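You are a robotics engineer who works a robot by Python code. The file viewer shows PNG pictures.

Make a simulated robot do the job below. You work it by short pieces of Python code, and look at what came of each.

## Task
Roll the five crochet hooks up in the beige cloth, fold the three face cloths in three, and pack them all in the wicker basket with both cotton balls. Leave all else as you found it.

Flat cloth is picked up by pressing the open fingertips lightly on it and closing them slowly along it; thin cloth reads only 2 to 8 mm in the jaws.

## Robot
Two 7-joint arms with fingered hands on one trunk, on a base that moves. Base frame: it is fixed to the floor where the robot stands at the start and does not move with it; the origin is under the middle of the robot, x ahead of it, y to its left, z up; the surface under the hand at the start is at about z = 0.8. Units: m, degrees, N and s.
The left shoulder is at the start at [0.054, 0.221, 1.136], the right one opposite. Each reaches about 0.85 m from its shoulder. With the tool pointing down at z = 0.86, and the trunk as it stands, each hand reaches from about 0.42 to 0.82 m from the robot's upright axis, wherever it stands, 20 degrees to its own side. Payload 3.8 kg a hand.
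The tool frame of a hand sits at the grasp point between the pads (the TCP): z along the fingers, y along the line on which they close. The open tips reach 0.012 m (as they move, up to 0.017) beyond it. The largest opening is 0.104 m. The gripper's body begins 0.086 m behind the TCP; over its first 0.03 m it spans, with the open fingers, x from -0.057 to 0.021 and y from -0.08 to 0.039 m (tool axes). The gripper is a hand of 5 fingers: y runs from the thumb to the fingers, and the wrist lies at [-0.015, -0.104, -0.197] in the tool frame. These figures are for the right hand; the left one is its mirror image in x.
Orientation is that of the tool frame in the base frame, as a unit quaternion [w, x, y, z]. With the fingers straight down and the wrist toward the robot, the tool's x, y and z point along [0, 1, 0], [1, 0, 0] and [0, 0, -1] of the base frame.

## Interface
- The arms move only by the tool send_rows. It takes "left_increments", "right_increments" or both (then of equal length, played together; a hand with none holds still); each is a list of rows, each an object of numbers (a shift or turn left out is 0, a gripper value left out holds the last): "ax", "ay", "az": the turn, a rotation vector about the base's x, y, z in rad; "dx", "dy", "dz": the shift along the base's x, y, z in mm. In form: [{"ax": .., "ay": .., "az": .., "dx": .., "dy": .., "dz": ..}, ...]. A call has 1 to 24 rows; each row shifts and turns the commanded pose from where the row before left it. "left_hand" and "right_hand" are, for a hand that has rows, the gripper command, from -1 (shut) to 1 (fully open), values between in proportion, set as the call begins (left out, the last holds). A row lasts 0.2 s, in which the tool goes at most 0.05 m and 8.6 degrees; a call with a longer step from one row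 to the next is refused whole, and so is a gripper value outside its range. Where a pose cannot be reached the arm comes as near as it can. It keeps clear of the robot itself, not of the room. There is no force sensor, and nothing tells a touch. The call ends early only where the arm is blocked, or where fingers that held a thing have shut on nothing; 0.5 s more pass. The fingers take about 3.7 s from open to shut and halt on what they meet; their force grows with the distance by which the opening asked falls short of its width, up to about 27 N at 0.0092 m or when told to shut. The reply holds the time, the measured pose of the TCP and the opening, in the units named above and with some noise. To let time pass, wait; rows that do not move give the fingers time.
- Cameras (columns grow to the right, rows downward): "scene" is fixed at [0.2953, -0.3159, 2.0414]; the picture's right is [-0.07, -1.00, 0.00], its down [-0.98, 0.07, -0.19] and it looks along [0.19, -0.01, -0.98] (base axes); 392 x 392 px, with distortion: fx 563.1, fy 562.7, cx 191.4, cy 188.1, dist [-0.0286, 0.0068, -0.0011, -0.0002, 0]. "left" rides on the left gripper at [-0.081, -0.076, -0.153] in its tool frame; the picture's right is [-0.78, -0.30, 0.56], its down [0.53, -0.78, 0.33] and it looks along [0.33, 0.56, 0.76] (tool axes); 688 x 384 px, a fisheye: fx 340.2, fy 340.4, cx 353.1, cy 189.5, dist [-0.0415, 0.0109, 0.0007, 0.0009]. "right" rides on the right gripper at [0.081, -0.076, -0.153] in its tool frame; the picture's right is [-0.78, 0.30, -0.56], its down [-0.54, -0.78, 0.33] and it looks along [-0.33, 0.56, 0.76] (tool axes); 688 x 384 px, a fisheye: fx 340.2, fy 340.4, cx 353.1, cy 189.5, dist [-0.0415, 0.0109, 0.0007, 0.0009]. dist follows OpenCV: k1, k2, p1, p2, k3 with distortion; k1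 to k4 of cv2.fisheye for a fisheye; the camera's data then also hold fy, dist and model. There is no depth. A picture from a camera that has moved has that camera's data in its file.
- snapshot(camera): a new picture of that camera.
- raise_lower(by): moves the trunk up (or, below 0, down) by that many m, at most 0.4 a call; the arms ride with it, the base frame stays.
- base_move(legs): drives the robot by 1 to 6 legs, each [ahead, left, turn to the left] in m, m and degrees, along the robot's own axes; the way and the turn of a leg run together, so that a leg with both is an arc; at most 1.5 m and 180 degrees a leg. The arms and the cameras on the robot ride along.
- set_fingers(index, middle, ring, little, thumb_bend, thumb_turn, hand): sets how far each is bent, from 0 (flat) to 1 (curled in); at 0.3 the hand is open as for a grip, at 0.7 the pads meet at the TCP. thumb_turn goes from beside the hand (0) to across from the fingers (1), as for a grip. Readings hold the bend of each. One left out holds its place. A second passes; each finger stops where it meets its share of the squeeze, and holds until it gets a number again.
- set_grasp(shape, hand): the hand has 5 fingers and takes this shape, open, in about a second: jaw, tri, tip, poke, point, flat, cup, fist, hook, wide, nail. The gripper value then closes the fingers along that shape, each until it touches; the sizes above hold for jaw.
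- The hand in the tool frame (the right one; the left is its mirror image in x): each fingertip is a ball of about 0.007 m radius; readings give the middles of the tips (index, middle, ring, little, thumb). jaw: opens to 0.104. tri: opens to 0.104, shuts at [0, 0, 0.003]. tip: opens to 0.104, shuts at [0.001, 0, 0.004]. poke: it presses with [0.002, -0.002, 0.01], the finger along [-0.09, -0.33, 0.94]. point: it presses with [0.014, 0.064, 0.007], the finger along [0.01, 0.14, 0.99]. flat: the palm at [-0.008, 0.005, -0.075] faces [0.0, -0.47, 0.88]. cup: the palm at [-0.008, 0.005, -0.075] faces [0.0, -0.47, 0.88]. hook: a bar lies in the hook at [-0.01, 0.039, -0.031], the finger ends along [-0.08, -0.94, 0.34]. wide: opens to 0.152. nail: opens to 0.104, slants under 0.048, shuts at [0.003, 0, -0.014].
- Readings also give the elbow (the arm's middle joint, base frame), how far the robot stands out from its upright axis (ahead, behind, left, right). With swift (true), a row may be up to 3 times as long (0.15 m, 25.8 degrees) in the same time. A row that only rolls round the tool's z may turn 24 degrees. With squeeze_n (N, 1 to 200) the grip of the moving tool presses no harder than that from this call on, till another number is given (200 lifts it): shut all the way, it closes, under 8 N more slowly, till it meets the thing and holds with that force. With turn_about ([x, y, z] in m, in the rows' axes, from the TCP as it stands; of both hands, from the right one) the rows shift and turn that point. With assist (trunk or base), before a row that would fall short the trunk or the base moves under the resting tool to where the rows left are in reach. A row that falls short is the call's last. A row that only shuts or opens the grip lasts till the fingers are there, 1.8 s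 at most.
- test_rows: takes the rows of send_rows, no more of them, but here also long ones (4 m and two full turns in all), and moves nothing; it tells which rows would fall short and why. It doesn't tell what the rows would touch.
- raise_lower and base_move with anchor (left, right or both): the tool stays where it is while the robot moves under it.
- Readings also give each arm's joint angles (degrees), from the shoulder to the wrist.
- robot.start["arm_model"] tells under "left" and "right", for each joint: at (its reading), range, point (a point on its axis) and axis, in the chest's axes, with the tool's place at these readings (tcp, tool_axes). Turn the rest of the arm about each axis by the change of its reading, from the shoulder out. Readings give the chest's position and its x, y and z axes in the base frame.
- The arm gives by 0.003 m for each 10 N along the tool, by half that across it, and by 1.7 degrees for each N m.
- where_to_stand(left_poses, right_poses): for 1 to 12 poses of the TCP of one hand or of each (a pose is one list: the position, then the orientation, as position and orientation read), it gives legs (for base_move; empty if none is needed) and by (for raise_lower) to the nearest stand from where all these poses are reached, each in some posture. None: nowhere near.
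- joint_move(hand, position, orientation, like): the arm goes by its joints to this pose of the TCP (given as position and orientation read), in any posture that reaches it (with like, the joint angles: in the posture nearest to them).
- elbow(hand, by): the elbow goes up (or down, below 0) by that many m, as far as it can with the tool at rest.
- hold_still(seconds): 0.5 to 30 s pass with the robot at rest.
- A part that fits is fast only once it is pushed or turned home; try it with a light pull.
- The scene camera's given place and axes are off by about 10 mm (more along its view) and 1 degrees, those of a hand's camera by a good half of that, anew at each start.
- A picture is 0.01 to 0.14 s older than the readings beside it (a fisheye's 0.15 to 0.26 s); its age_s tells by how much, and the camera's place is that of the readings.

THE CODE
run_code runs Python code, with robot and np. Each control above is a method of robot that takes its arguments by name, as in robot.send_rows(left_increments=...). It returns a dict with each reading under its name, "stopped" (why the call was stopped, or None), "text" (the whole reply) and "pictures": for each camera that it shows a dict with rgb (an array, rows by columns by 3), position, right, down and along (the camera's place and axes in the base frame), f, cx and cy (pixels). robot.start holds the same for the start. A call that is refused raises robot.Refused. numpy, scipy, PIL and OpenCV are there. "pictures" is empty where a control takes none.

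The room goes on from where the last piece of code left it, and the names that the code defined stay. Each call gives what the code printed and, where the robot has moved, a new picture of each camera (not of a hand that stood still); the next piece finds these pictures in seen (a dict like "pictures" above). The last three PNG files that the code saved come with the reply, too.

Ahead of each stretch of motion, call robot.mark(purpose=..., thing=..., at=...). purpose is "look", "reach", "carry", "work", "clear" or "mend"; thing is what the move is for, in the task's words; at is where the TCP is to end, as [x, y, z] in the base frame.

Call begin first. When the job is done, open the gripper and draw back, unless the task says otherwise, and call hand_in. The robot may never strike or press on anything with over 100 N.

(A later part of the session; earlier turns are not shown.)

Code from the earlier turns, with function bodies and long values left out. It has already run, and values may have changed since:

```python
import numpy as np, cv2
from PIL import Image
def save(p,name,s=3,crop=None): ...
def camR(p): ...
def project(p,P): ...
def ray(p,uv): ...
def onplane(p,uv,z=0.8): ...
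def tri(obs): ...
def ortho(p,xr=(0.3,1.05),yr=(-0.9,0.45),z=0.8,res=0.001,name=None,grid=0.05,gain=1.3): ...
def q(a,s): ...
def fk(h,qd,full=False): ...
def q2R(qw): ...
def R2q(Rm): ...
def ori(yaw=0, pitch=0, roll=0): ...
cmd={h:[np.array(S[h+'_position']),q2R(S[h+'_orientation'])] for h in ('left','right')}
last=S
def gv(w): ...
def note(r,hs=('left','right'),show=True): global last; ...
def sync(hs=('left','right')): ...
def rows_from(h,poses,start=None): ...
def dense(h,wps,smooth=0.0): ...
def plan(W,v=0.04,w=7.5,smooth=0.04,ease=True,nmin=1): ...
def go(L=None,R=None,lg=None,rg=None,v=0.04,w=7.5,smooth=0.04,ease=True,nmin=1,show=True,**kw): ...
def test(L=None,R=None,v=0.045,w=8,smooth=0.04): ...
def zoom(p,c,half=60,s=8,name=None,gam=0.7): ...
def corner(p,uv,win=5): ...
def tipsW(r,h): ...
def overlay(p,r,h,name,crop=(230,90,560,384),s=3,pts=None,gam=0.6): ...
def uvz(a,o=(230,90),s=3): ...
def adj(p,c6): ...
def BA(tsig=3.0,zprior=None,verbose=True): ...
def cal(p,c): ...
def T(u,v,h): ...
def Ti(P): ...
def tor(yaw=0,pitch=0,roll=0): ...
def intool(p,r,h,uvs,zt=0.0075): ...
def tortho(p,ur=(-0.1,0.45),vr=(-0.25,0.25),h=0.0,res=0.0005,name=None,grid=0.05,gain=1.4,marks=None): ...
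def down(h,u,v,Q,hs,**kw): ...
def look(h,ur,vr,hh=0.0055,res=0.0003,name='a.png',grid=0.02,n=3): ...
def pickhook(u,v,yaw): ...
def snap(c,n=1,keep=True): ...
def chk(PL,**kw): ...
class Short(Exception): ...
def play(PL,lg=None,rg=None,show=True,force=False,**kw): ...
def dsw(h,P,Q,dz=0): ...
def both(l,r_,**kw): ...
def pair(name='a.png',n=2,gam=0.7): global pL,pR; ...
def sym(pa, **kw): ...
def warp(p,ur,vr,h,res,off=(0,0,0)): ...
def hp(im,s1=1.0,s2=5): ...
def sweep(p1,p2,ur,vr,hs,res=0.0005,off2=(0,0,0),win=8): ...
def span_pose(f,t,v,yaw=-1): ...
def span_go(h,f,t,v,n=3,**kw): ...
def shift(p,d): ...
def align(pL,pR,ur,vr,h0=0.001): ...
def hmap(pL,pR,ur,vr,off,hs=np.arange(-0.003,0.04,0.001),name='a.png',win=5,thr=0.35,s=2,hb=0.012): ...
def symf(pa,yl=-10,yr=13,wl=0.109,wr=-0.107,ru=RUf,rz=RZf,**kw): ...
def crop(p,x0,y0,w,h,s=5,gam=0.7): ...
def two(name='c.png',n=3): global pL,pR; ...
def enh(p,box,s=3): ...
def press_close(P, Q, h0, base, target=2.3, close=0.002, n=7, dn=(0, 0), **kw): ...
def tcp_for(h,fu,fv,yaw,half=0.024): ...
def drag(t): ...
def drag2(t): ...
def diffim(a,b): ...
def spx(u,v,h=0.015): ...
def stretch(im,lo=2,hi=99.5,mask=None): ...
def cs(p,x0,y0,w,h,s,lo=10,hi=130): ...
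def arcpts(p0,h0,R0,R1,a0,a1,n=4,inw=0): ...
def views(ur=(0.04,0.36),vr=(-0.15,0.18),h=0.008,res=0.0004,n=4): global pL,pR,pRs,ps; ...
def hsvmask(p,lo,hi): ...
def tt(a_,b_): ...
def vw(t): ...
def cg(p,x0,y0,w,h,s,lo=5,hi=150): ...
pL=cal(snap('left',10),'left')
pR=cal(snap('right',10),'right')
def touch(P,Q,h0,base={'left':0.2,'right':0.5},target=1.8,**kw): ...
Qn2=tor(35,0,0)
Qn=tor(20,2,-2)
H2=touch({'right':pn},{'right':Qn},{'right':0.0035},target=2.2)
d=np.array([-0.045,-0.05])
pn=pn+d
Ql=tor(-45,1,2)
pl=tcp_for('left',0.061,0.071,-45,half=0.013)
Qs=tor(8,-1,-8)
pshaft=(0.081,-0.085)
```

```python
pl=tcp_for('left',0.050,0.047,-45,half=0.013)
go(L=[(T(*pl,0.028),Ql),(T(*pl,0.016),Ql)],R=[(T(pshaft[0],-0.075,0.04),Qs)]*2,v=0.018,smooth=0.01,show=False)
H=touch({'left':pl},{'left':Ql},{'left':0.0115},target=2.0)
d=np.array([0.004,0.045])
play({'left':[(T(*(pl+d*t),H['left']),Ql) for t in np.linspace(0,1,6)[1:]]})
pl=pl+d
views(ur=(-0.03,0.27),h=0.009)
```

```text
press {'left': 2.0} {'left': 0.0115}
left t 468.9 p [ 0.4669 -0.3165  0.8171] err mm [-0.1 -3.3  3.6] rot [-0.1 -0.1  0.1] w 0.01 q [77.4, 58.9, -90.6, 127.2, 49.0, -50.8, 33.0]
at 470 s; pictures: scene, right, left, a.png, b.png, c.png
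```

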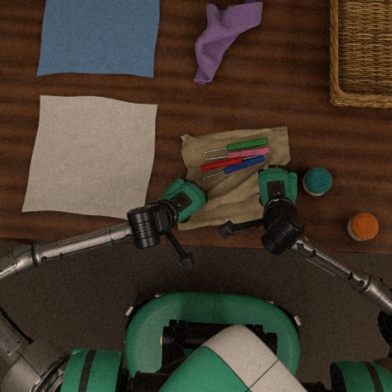

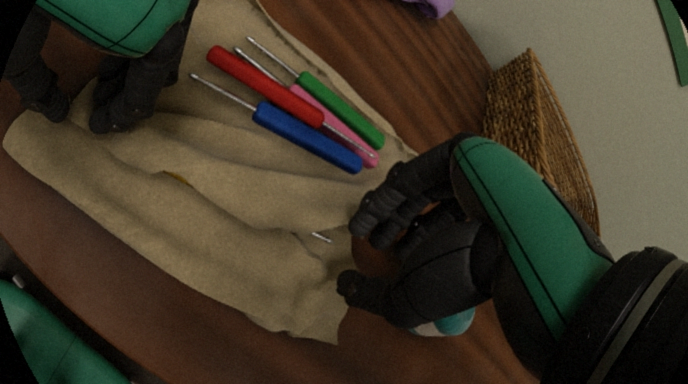

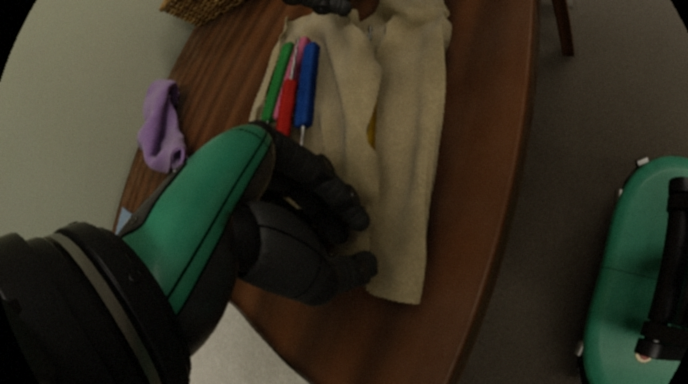

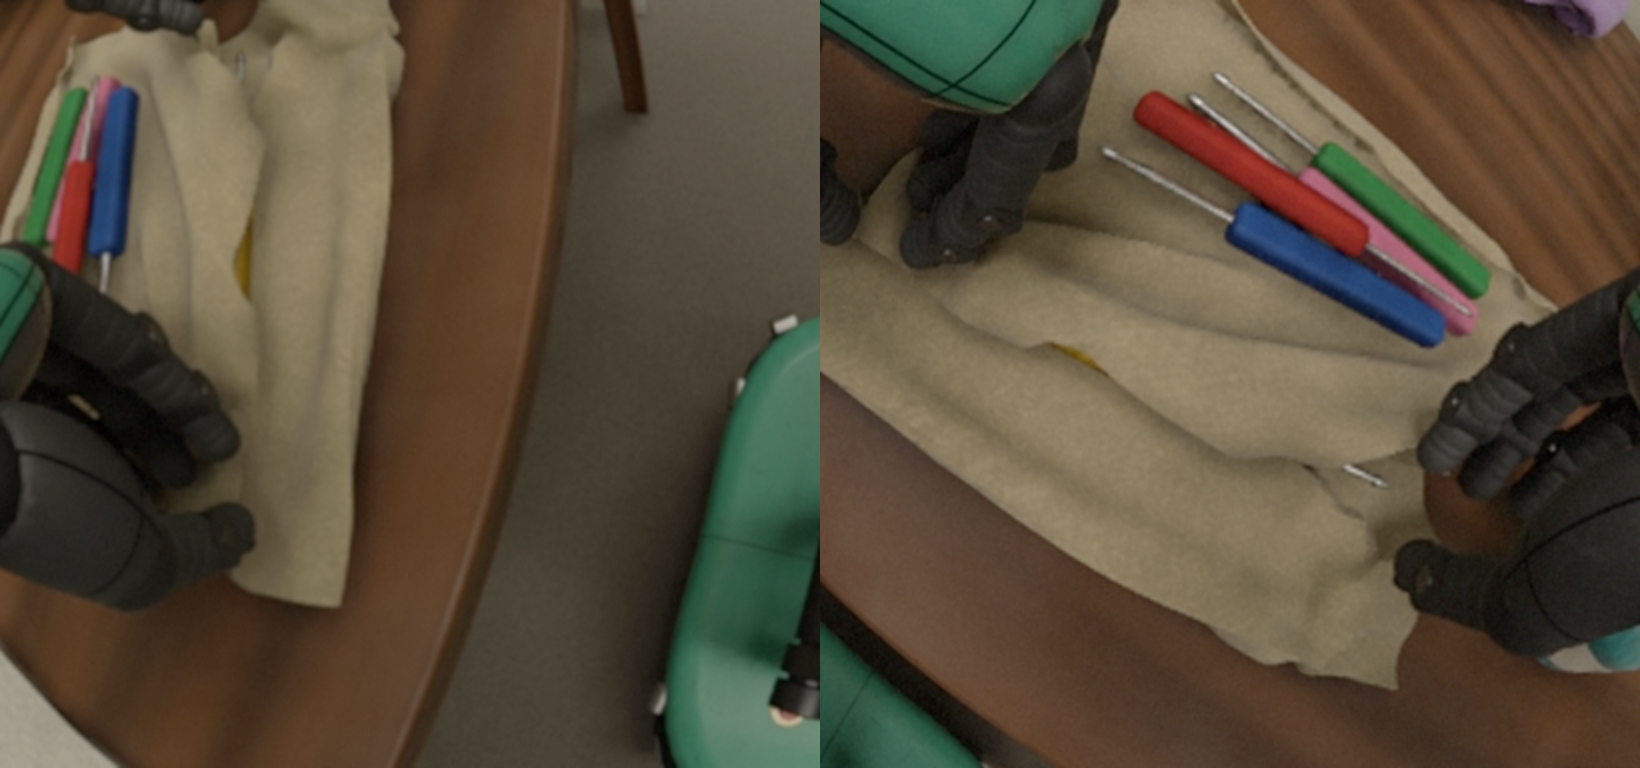

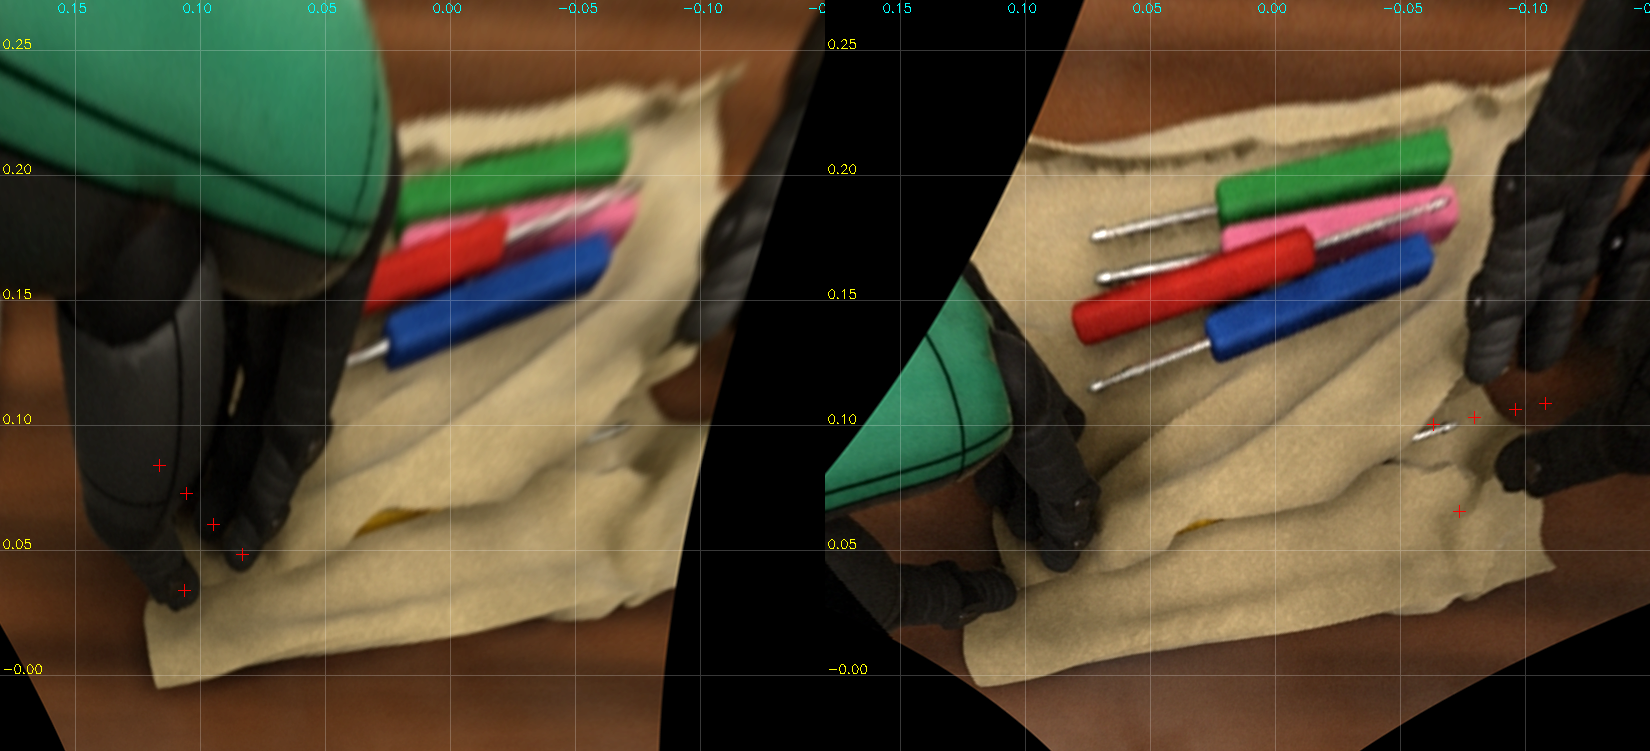

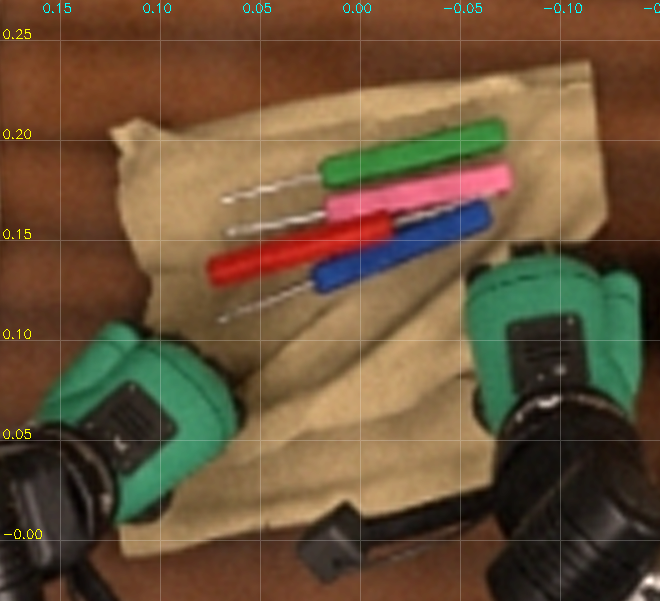

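```python
Qs=tor(20,-1,-4); pshaft=(0.0925,-0.067)
go(R=[(T(*pshaft,0.025),Qs),(T(*pshaft,0.0072),Qs)],rg=gv(0.018),v=0.016,smooth=0.012)
pair('a.png')
Image.fromarray(np.hstack([cg(pL,320,0,120,110,7),cg(pR,290,200,120,110,7,5,120)])).save('b.png')
```

```text
right t 475.4 p [ 0.492  -0.484   0.8098] err mm [-1.7  0.8  0.6] rot [ 0.1  0.1 -0.1] w 0.0173 q [35.8, 36.6, -47.4, 121.3, 21.1, -79.1, 35.8]
at 476 s; pictures: scene, right, a.png, b.png
```

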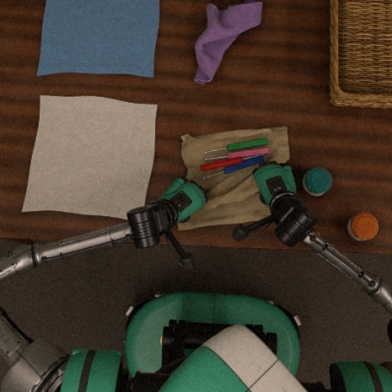

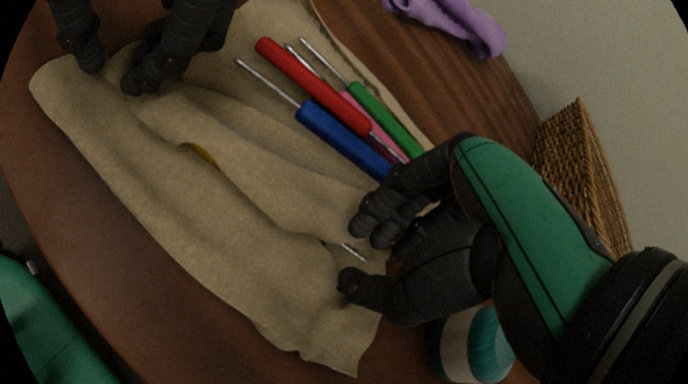

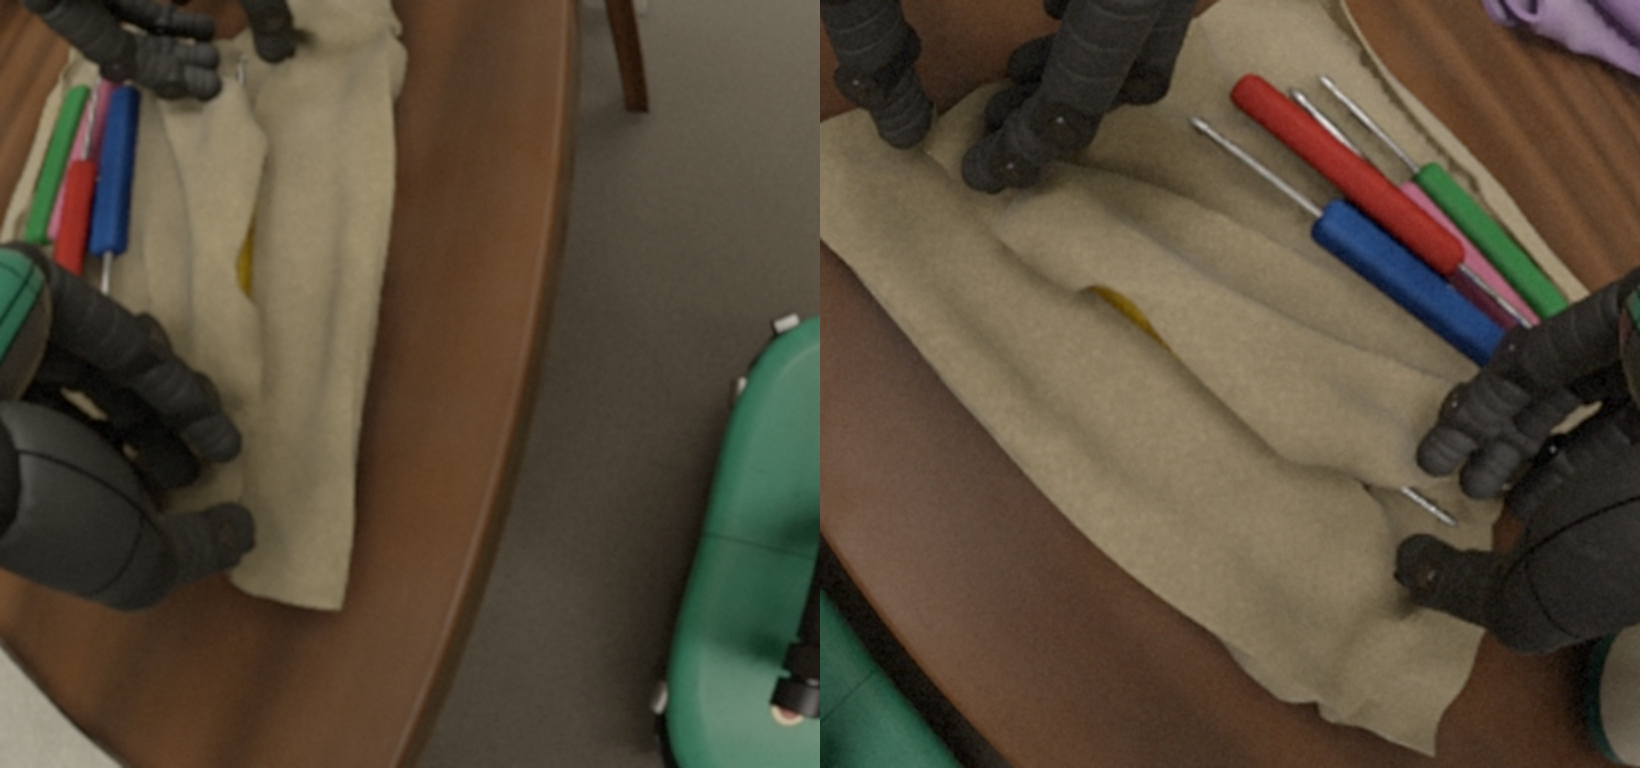

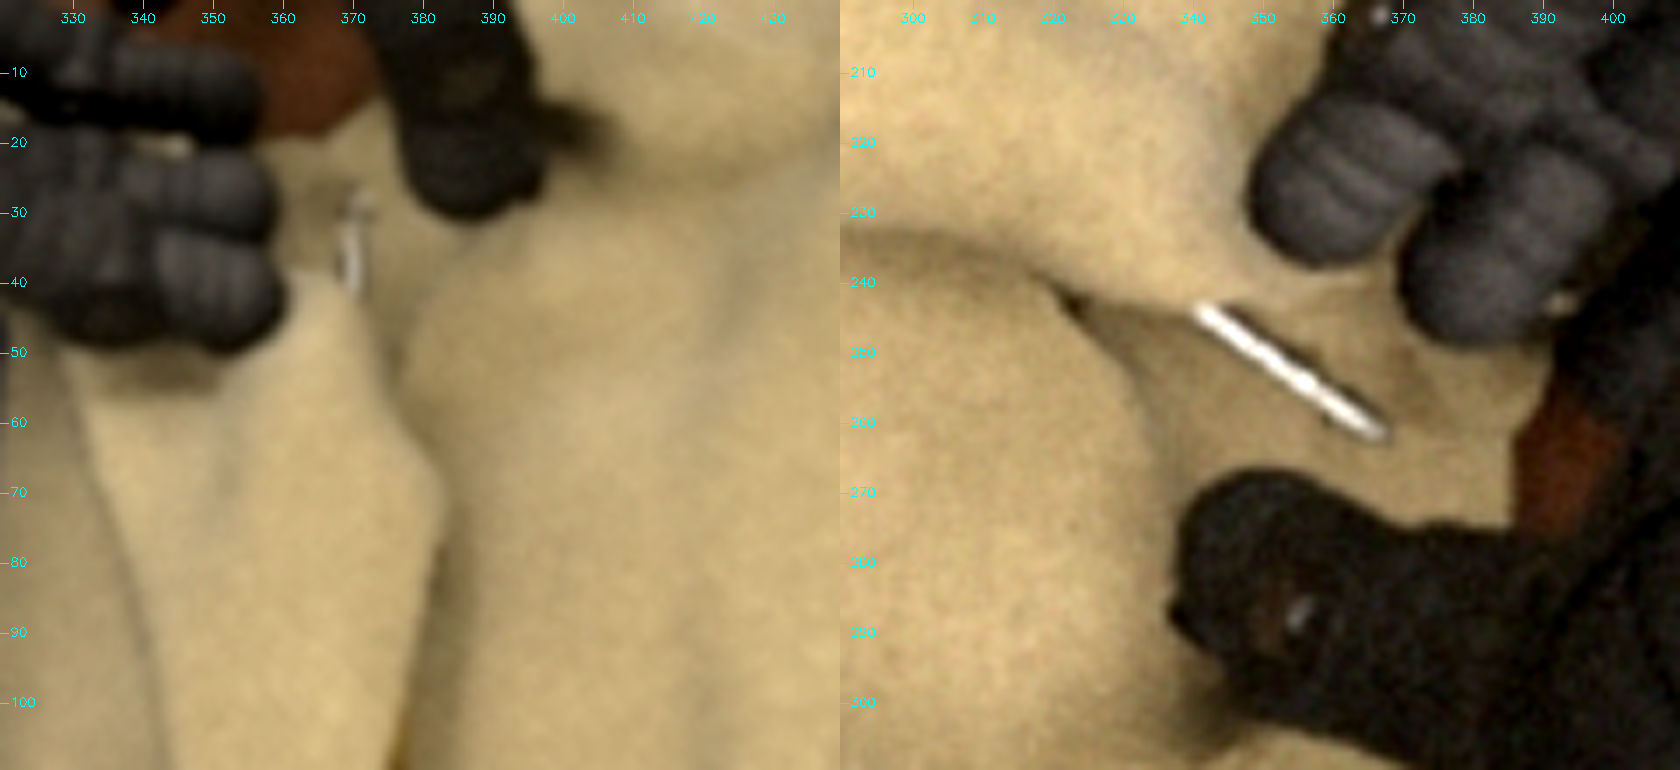

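```python
pRs=shift(pR,(0.0055,0.003,0.0055)); print(tt((371,28),(367,261)),tt((370,41),(341,244)))
print([np.round(Ti(x+np.array([0.0055,0.003,0.0055])),4) for x in tipsW(last,'right')])
a20=np.array([-np.sin(np.radians(20)),np.cos(np.radians(20))])
pshaft=np.array(pshaft)+0.012*a20
go(R=[(T(*pshaft,0.0065),Qs)],v=0.006,show=False)
play({'right':[(T(*pshaft,0.006),Qs)]*5},rg=gv(0.001),squeeze_n=200); print(last['right_fingertips'])
pair('a.png')
Image.fromarray(np.hstack([cg(pL,320,0,120,110,7),cg(pR,290,200,120,110,7,5,120)])).save('b.png')
```

```text
(array([ 1.068e-01, -7.630e-02, -1.000e-04]), np.float64(0.5)) (array([ 0.0932, -0.0528,  0.0085]), np.float64(0.3))
[array([ 0.1083, -0.0513,  0.0087]), array([ 0.1162, -0.0669,  0.0102]), array([ 0.1208, -0.0828,  0.0151]), array([ 0.1267, -0.0966,  0.0279]), array([ 0.08  , -0.0691,  0.0098])]
right t 483.2 p [ 0.4894 -0.4725  0.8093] err mm [-1.7  0.6  1.3] rot [ 0.2  0.1 -0.2] w 0.0 q [36.0, 34.9, -48.6, 121.2, 19.5, -80.2, 36.7]
[[0.0067, 0.0065, 0.004], [-0.0108, 0.0017, 0.003], [-0.0285, 0.0001, 0.0009], [-0.0425, 0.0021, -0.0131], [-0.0004, -0.0093, 0.0032]]
at 483 s; pictures: scene, right, a.png, b.png
```

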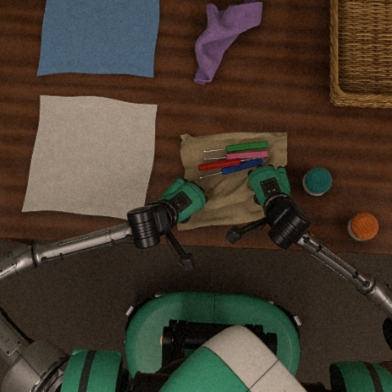

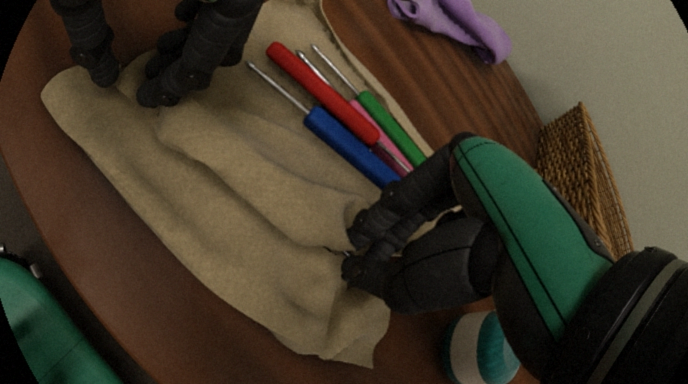

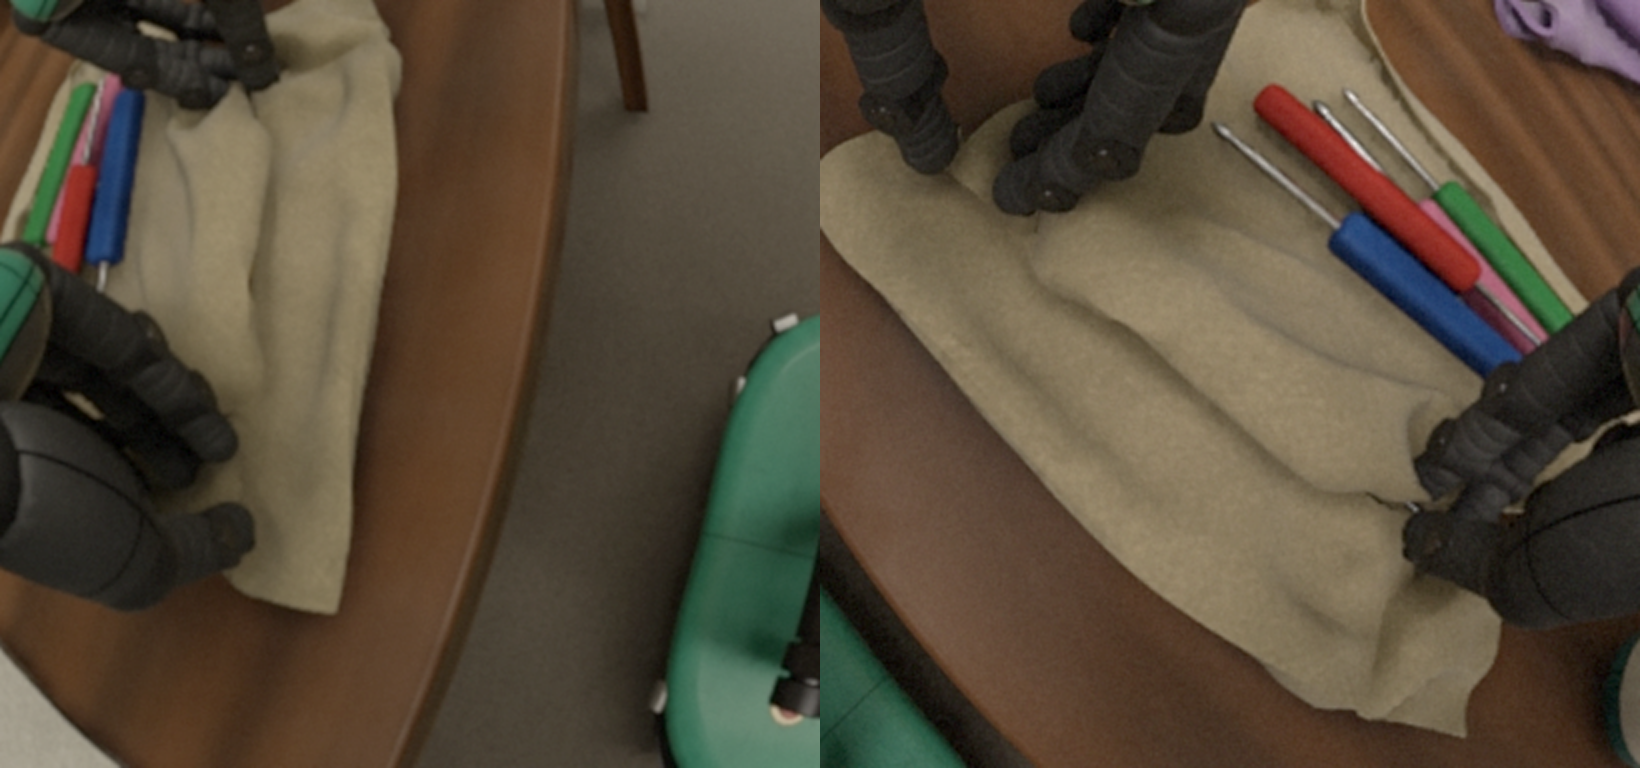

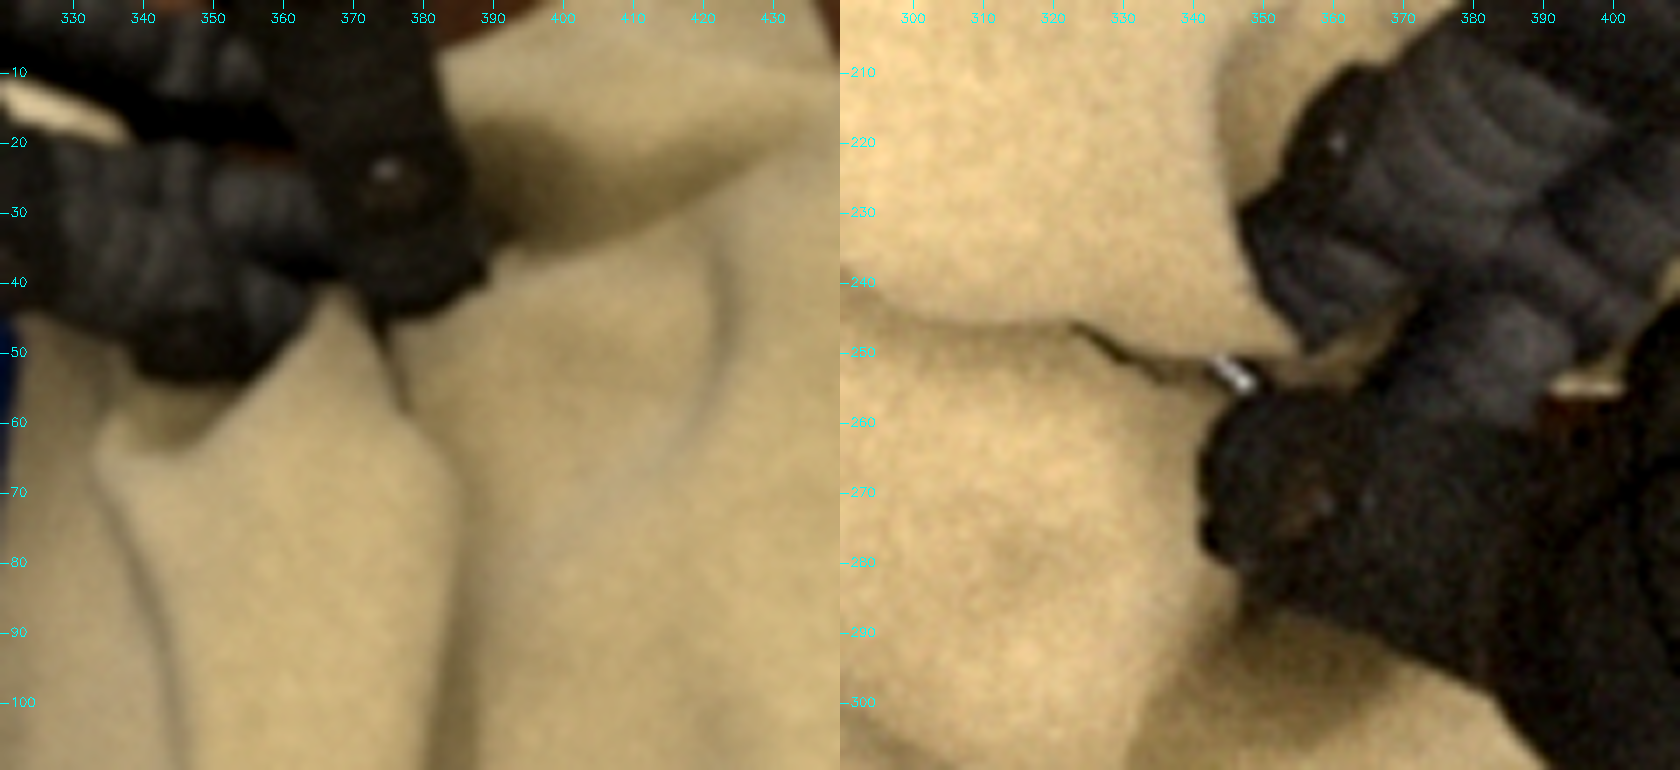

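```python
p1=pshaft-0.03*a20
go(R=[(T(*(pshaft-0.006*a20),0.011),Qs),(T(*p1,0.014),Qs)],v=0.005,smooth=0.004); print(last['right_fingertips']); print(last['left_position'],cmd['left'][0])
pair('a.png')
```

```text
right t 489.3 p [ 0.4959 -0.5017  0.8163] err mm [-1.6  0.7  0.3] rot [ 0.2  0.1 -0.1] w 0.0 q [36.4, 39.4, -45.9, 121.6, 24.2, -77.9, 34.9]
[[0.0057, 0.0032, 0.0038], [-0.0099, 0.0007, 0.0035], [-0.0285, 0.0001, 0.0009], [-0.0425, 0.0021, -0.0131], [-0.0003, -0.0037, 0.0022]]
[0.4675, -0.3158, 0.8165] [ 0.46697329 -0.31323862  0.8135    ]
at 489 s; pictures: scene, right, a.png
```

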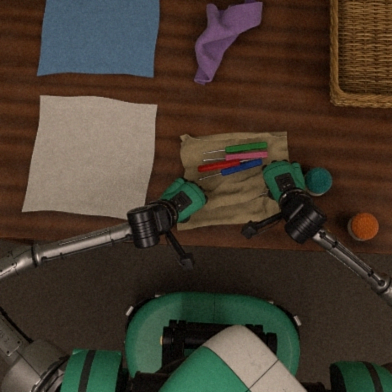

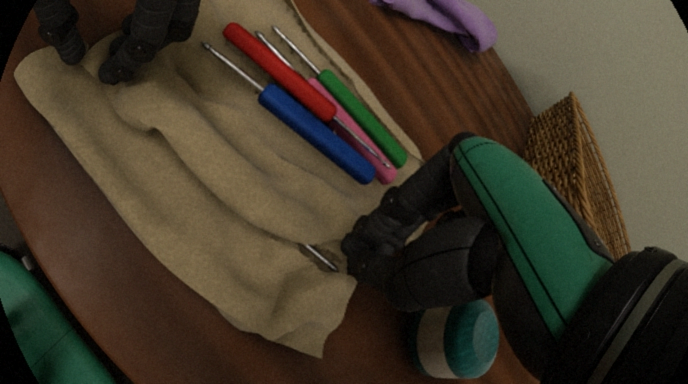

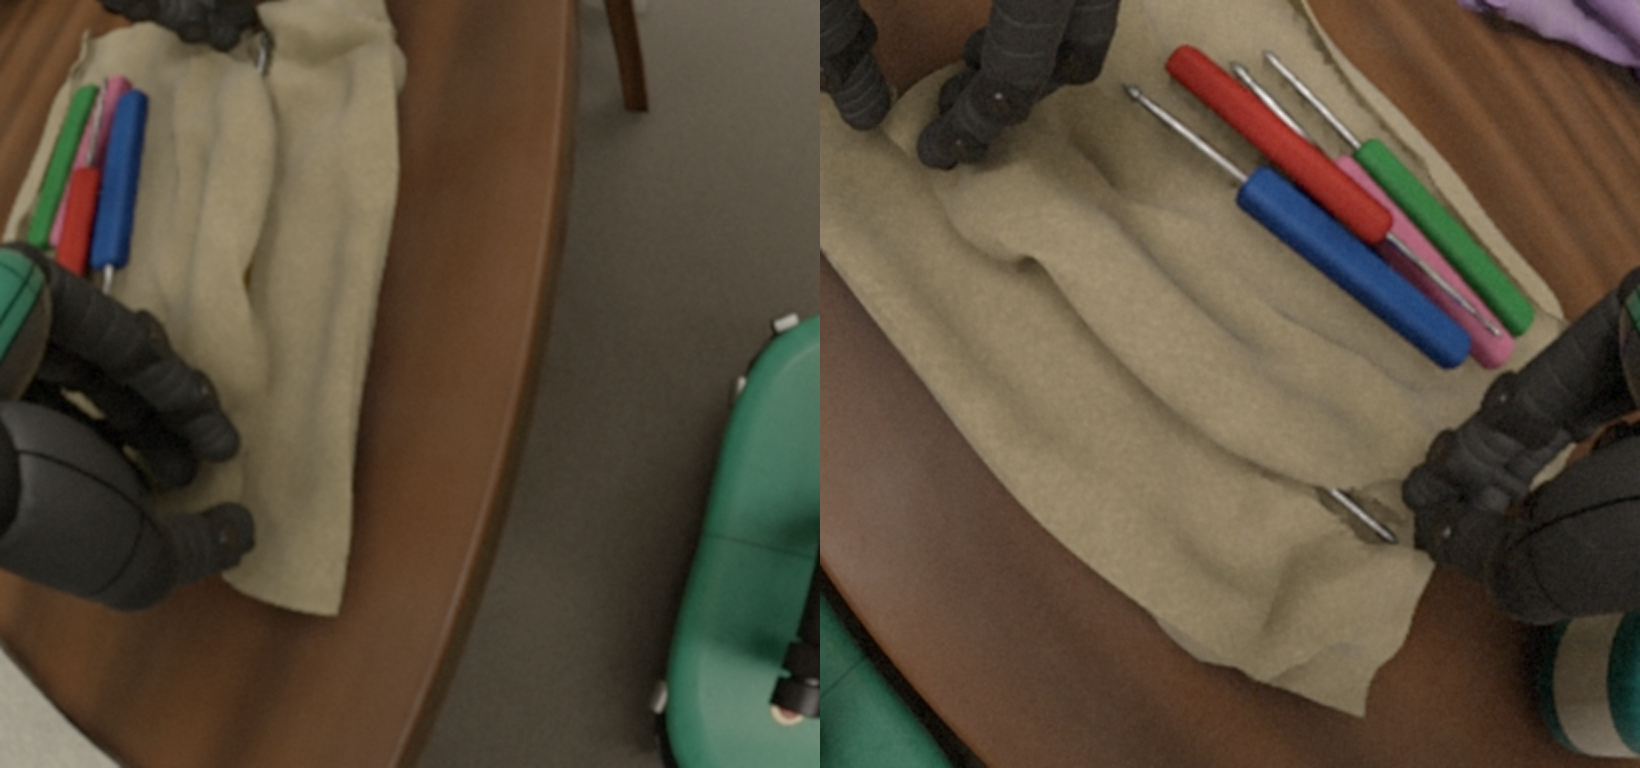

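```python
go(R=[(T(p1[0]-0.012,p1[1]+0.03,0.04),tor(18,3,-3))],rg=gv(0.02),v=0.014)
views(ur=(-0.03,0.27),h=0.012)
```

```text
right t 494.5 p [ 0.4881 -0.4709  0.8426] err mm [-1.6  0.1  0.6] rot [-0.2 -0.1 -0.2] w 0.0192 q [41.5, 32.4, -47.3, 121.4, 25.4, -89.5, 37.7]
at 496 s; pictures: scene, right, a.png, b.png, c.png
```

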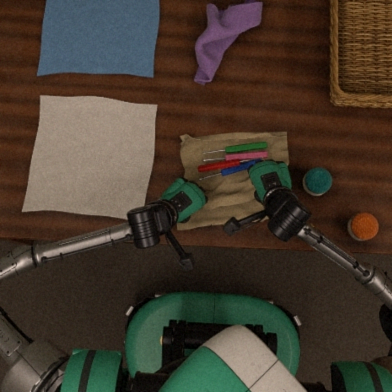

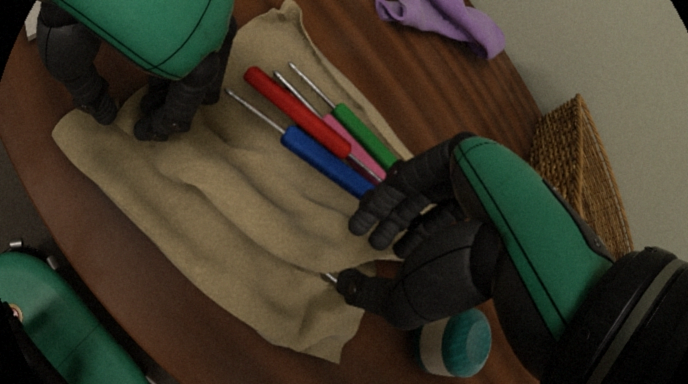

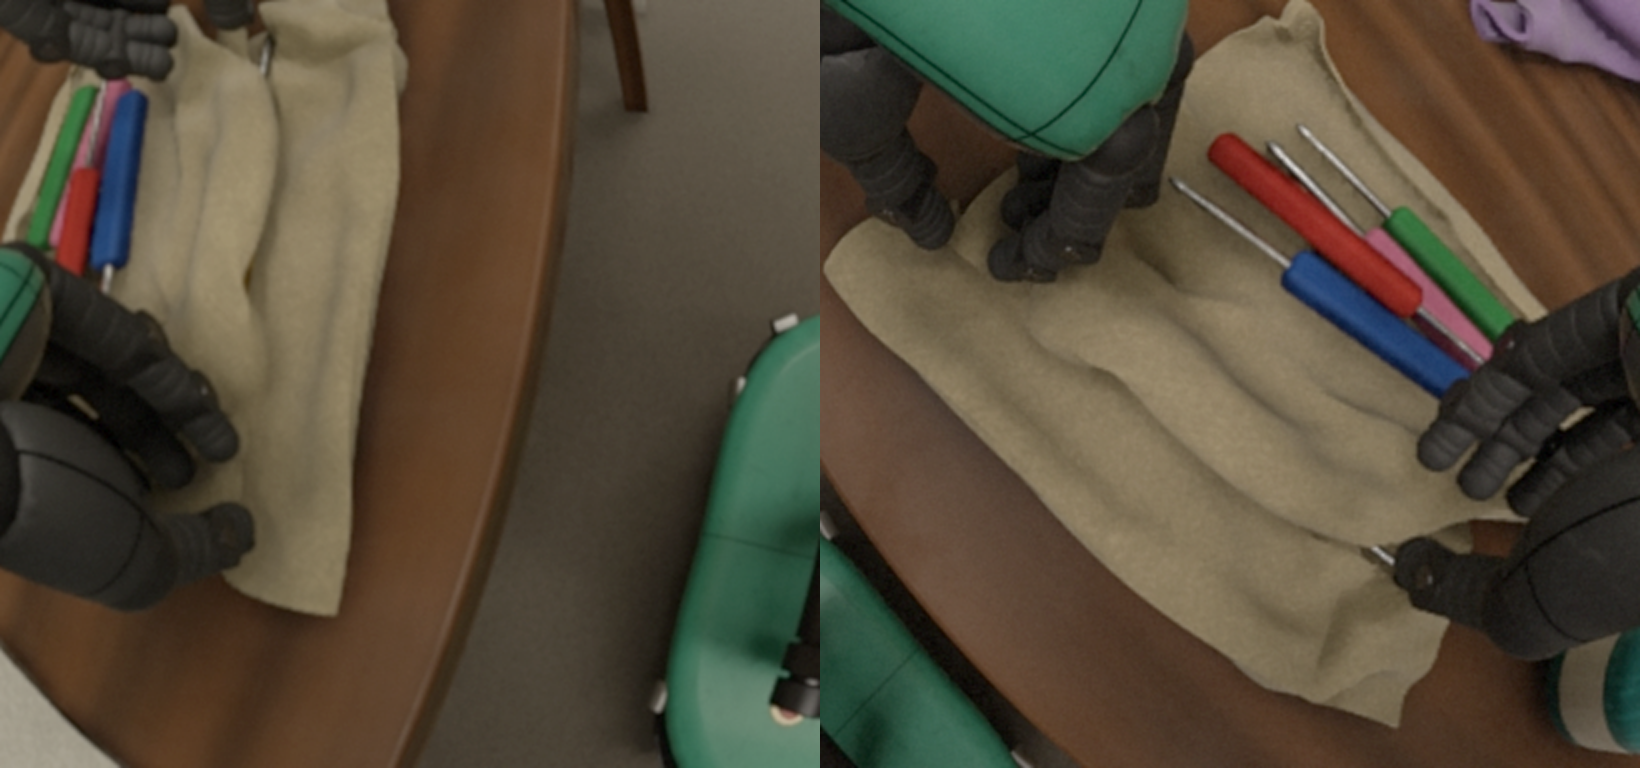

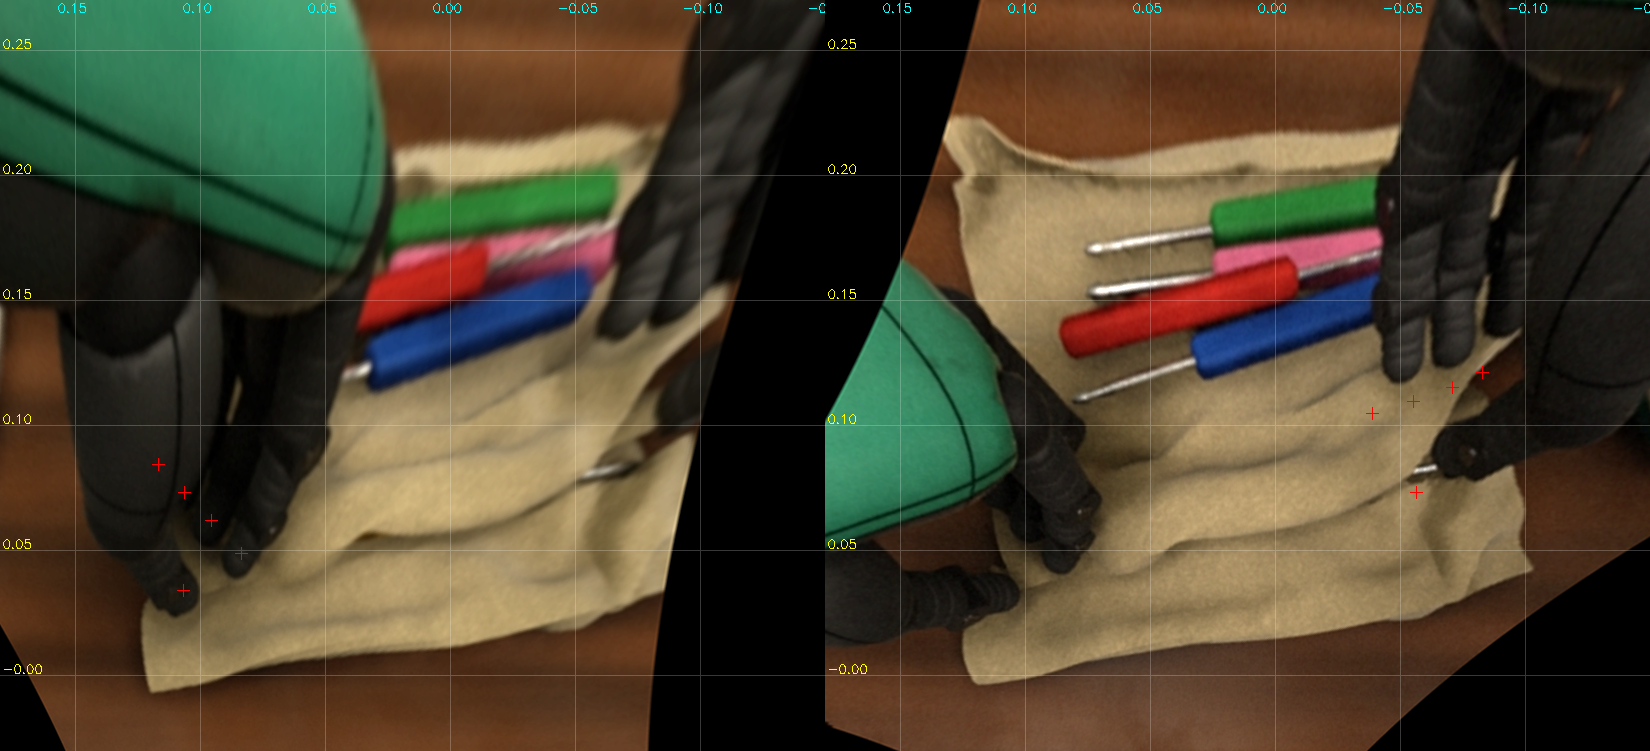

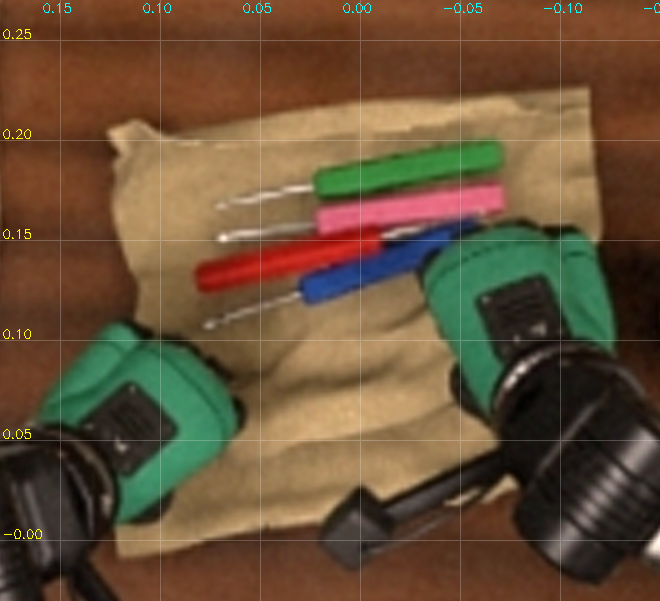

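```python
Qs=tor(15,-1,0); pshaft=np.array([0.0725-0.005,-0.015-0.003])
go(R=[(T(*pshaft,0.03),Qs),(T(*pshaft,0.009),Qs)],rg=gv(0.032),v=0.018,smooth=0.012)
play({'right':[(T(*pshaft,0.009),Qs)]*5},rg=-1,squeeze_n=12); print(last['right_fingertips'])
pair('a.png')
```

```text
right t 501.4 p [ 0.4739 -0.4322  0.8116] err mm [-1.6  0.7  0.6] rot [-0.1  0.1 -0.2] w 0.0308 q [35.9, 29.8, -52.1, 122.4, 14.6, -84.9, 45.6]
right t 503.9 p [ 0.4737 -0.4322  0.8135] err mm [-1.8  0.7  2.5] rot [-0.1 -0.1 -0.2] w 0.0062 q [36.0, 29.8, -52.0, 122.6, 14.7, -85.1, 45.5]
[[0.0065, 0.0123, 0.005], [-0.0108, 0.0114, 0.0051], [-0.0285, 0.0034, 0.0016], [-0.0419, 0.0056, -0.0117], [0.0005, -0.0175, 0.0041]]
at 504 s; pictures: scene, right, a.png
```

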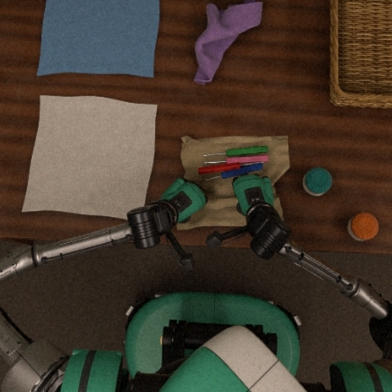

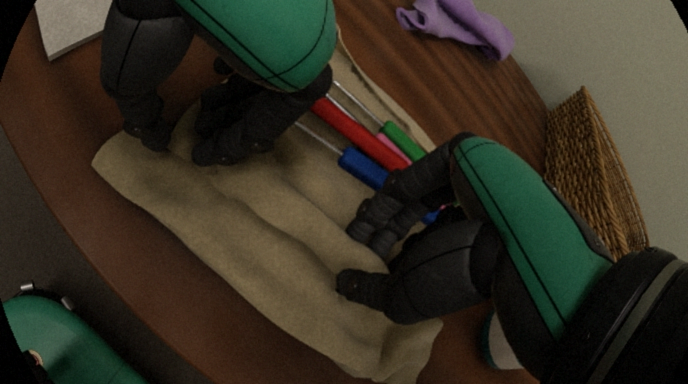

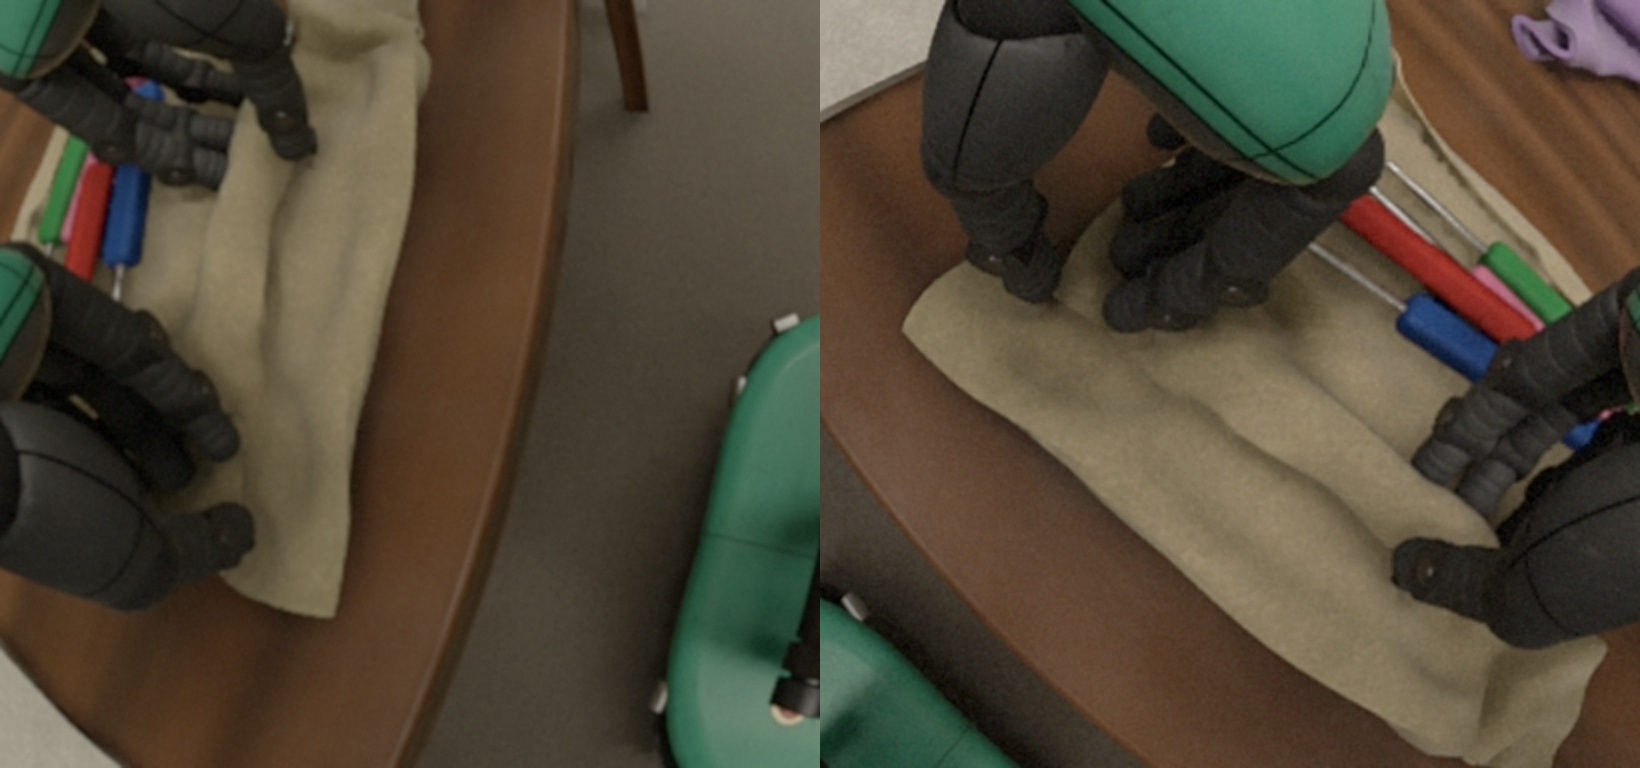

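```python
a15=np.array([-np.sin(np.radians(15)),np.cos(np.radians(15))])
ts=np.linspace(0,1,7)[1:]
play({'right':[(T(*(pshaft-0.025*t*a15),0.009+0.006*min(1,2*t)),Qs) for t in ts],'left':[(T(*pl,0.0105),Ql)]*6}); print(last['right_fingertips'])
pair('a.png')
```

```text
right t 509.6 p [ 0.4764 -0.4553  0.8201] err mm [-2.3  2.4  3.1] rot [ 0.3  0.  -0.2] w 0.0014 q [35.4, 33.3, -48.8, 124.1, 18.1, -83.8, 43.9]
left t 509.6 p [ 0.4671 -0.3167  0.8165] err mm [ 0.1 -3.5  4. ] rot [-0.2 -0.1  0.1] w 0.0132 q [77.2, 58.9, -90.7, 127.1, 48.7, -50.7, 33.1]
[[0.0063, 0.0072, 0.0046], [-0.0107, 0.0057, 0.0037], [-0.0267, 0.0017, 0.0005], [-0.0422, 0.0031, -0.0121], [0.0027, -0.0082, 0.0035]]
at 510 s; pictures: scene, right, a.png
```

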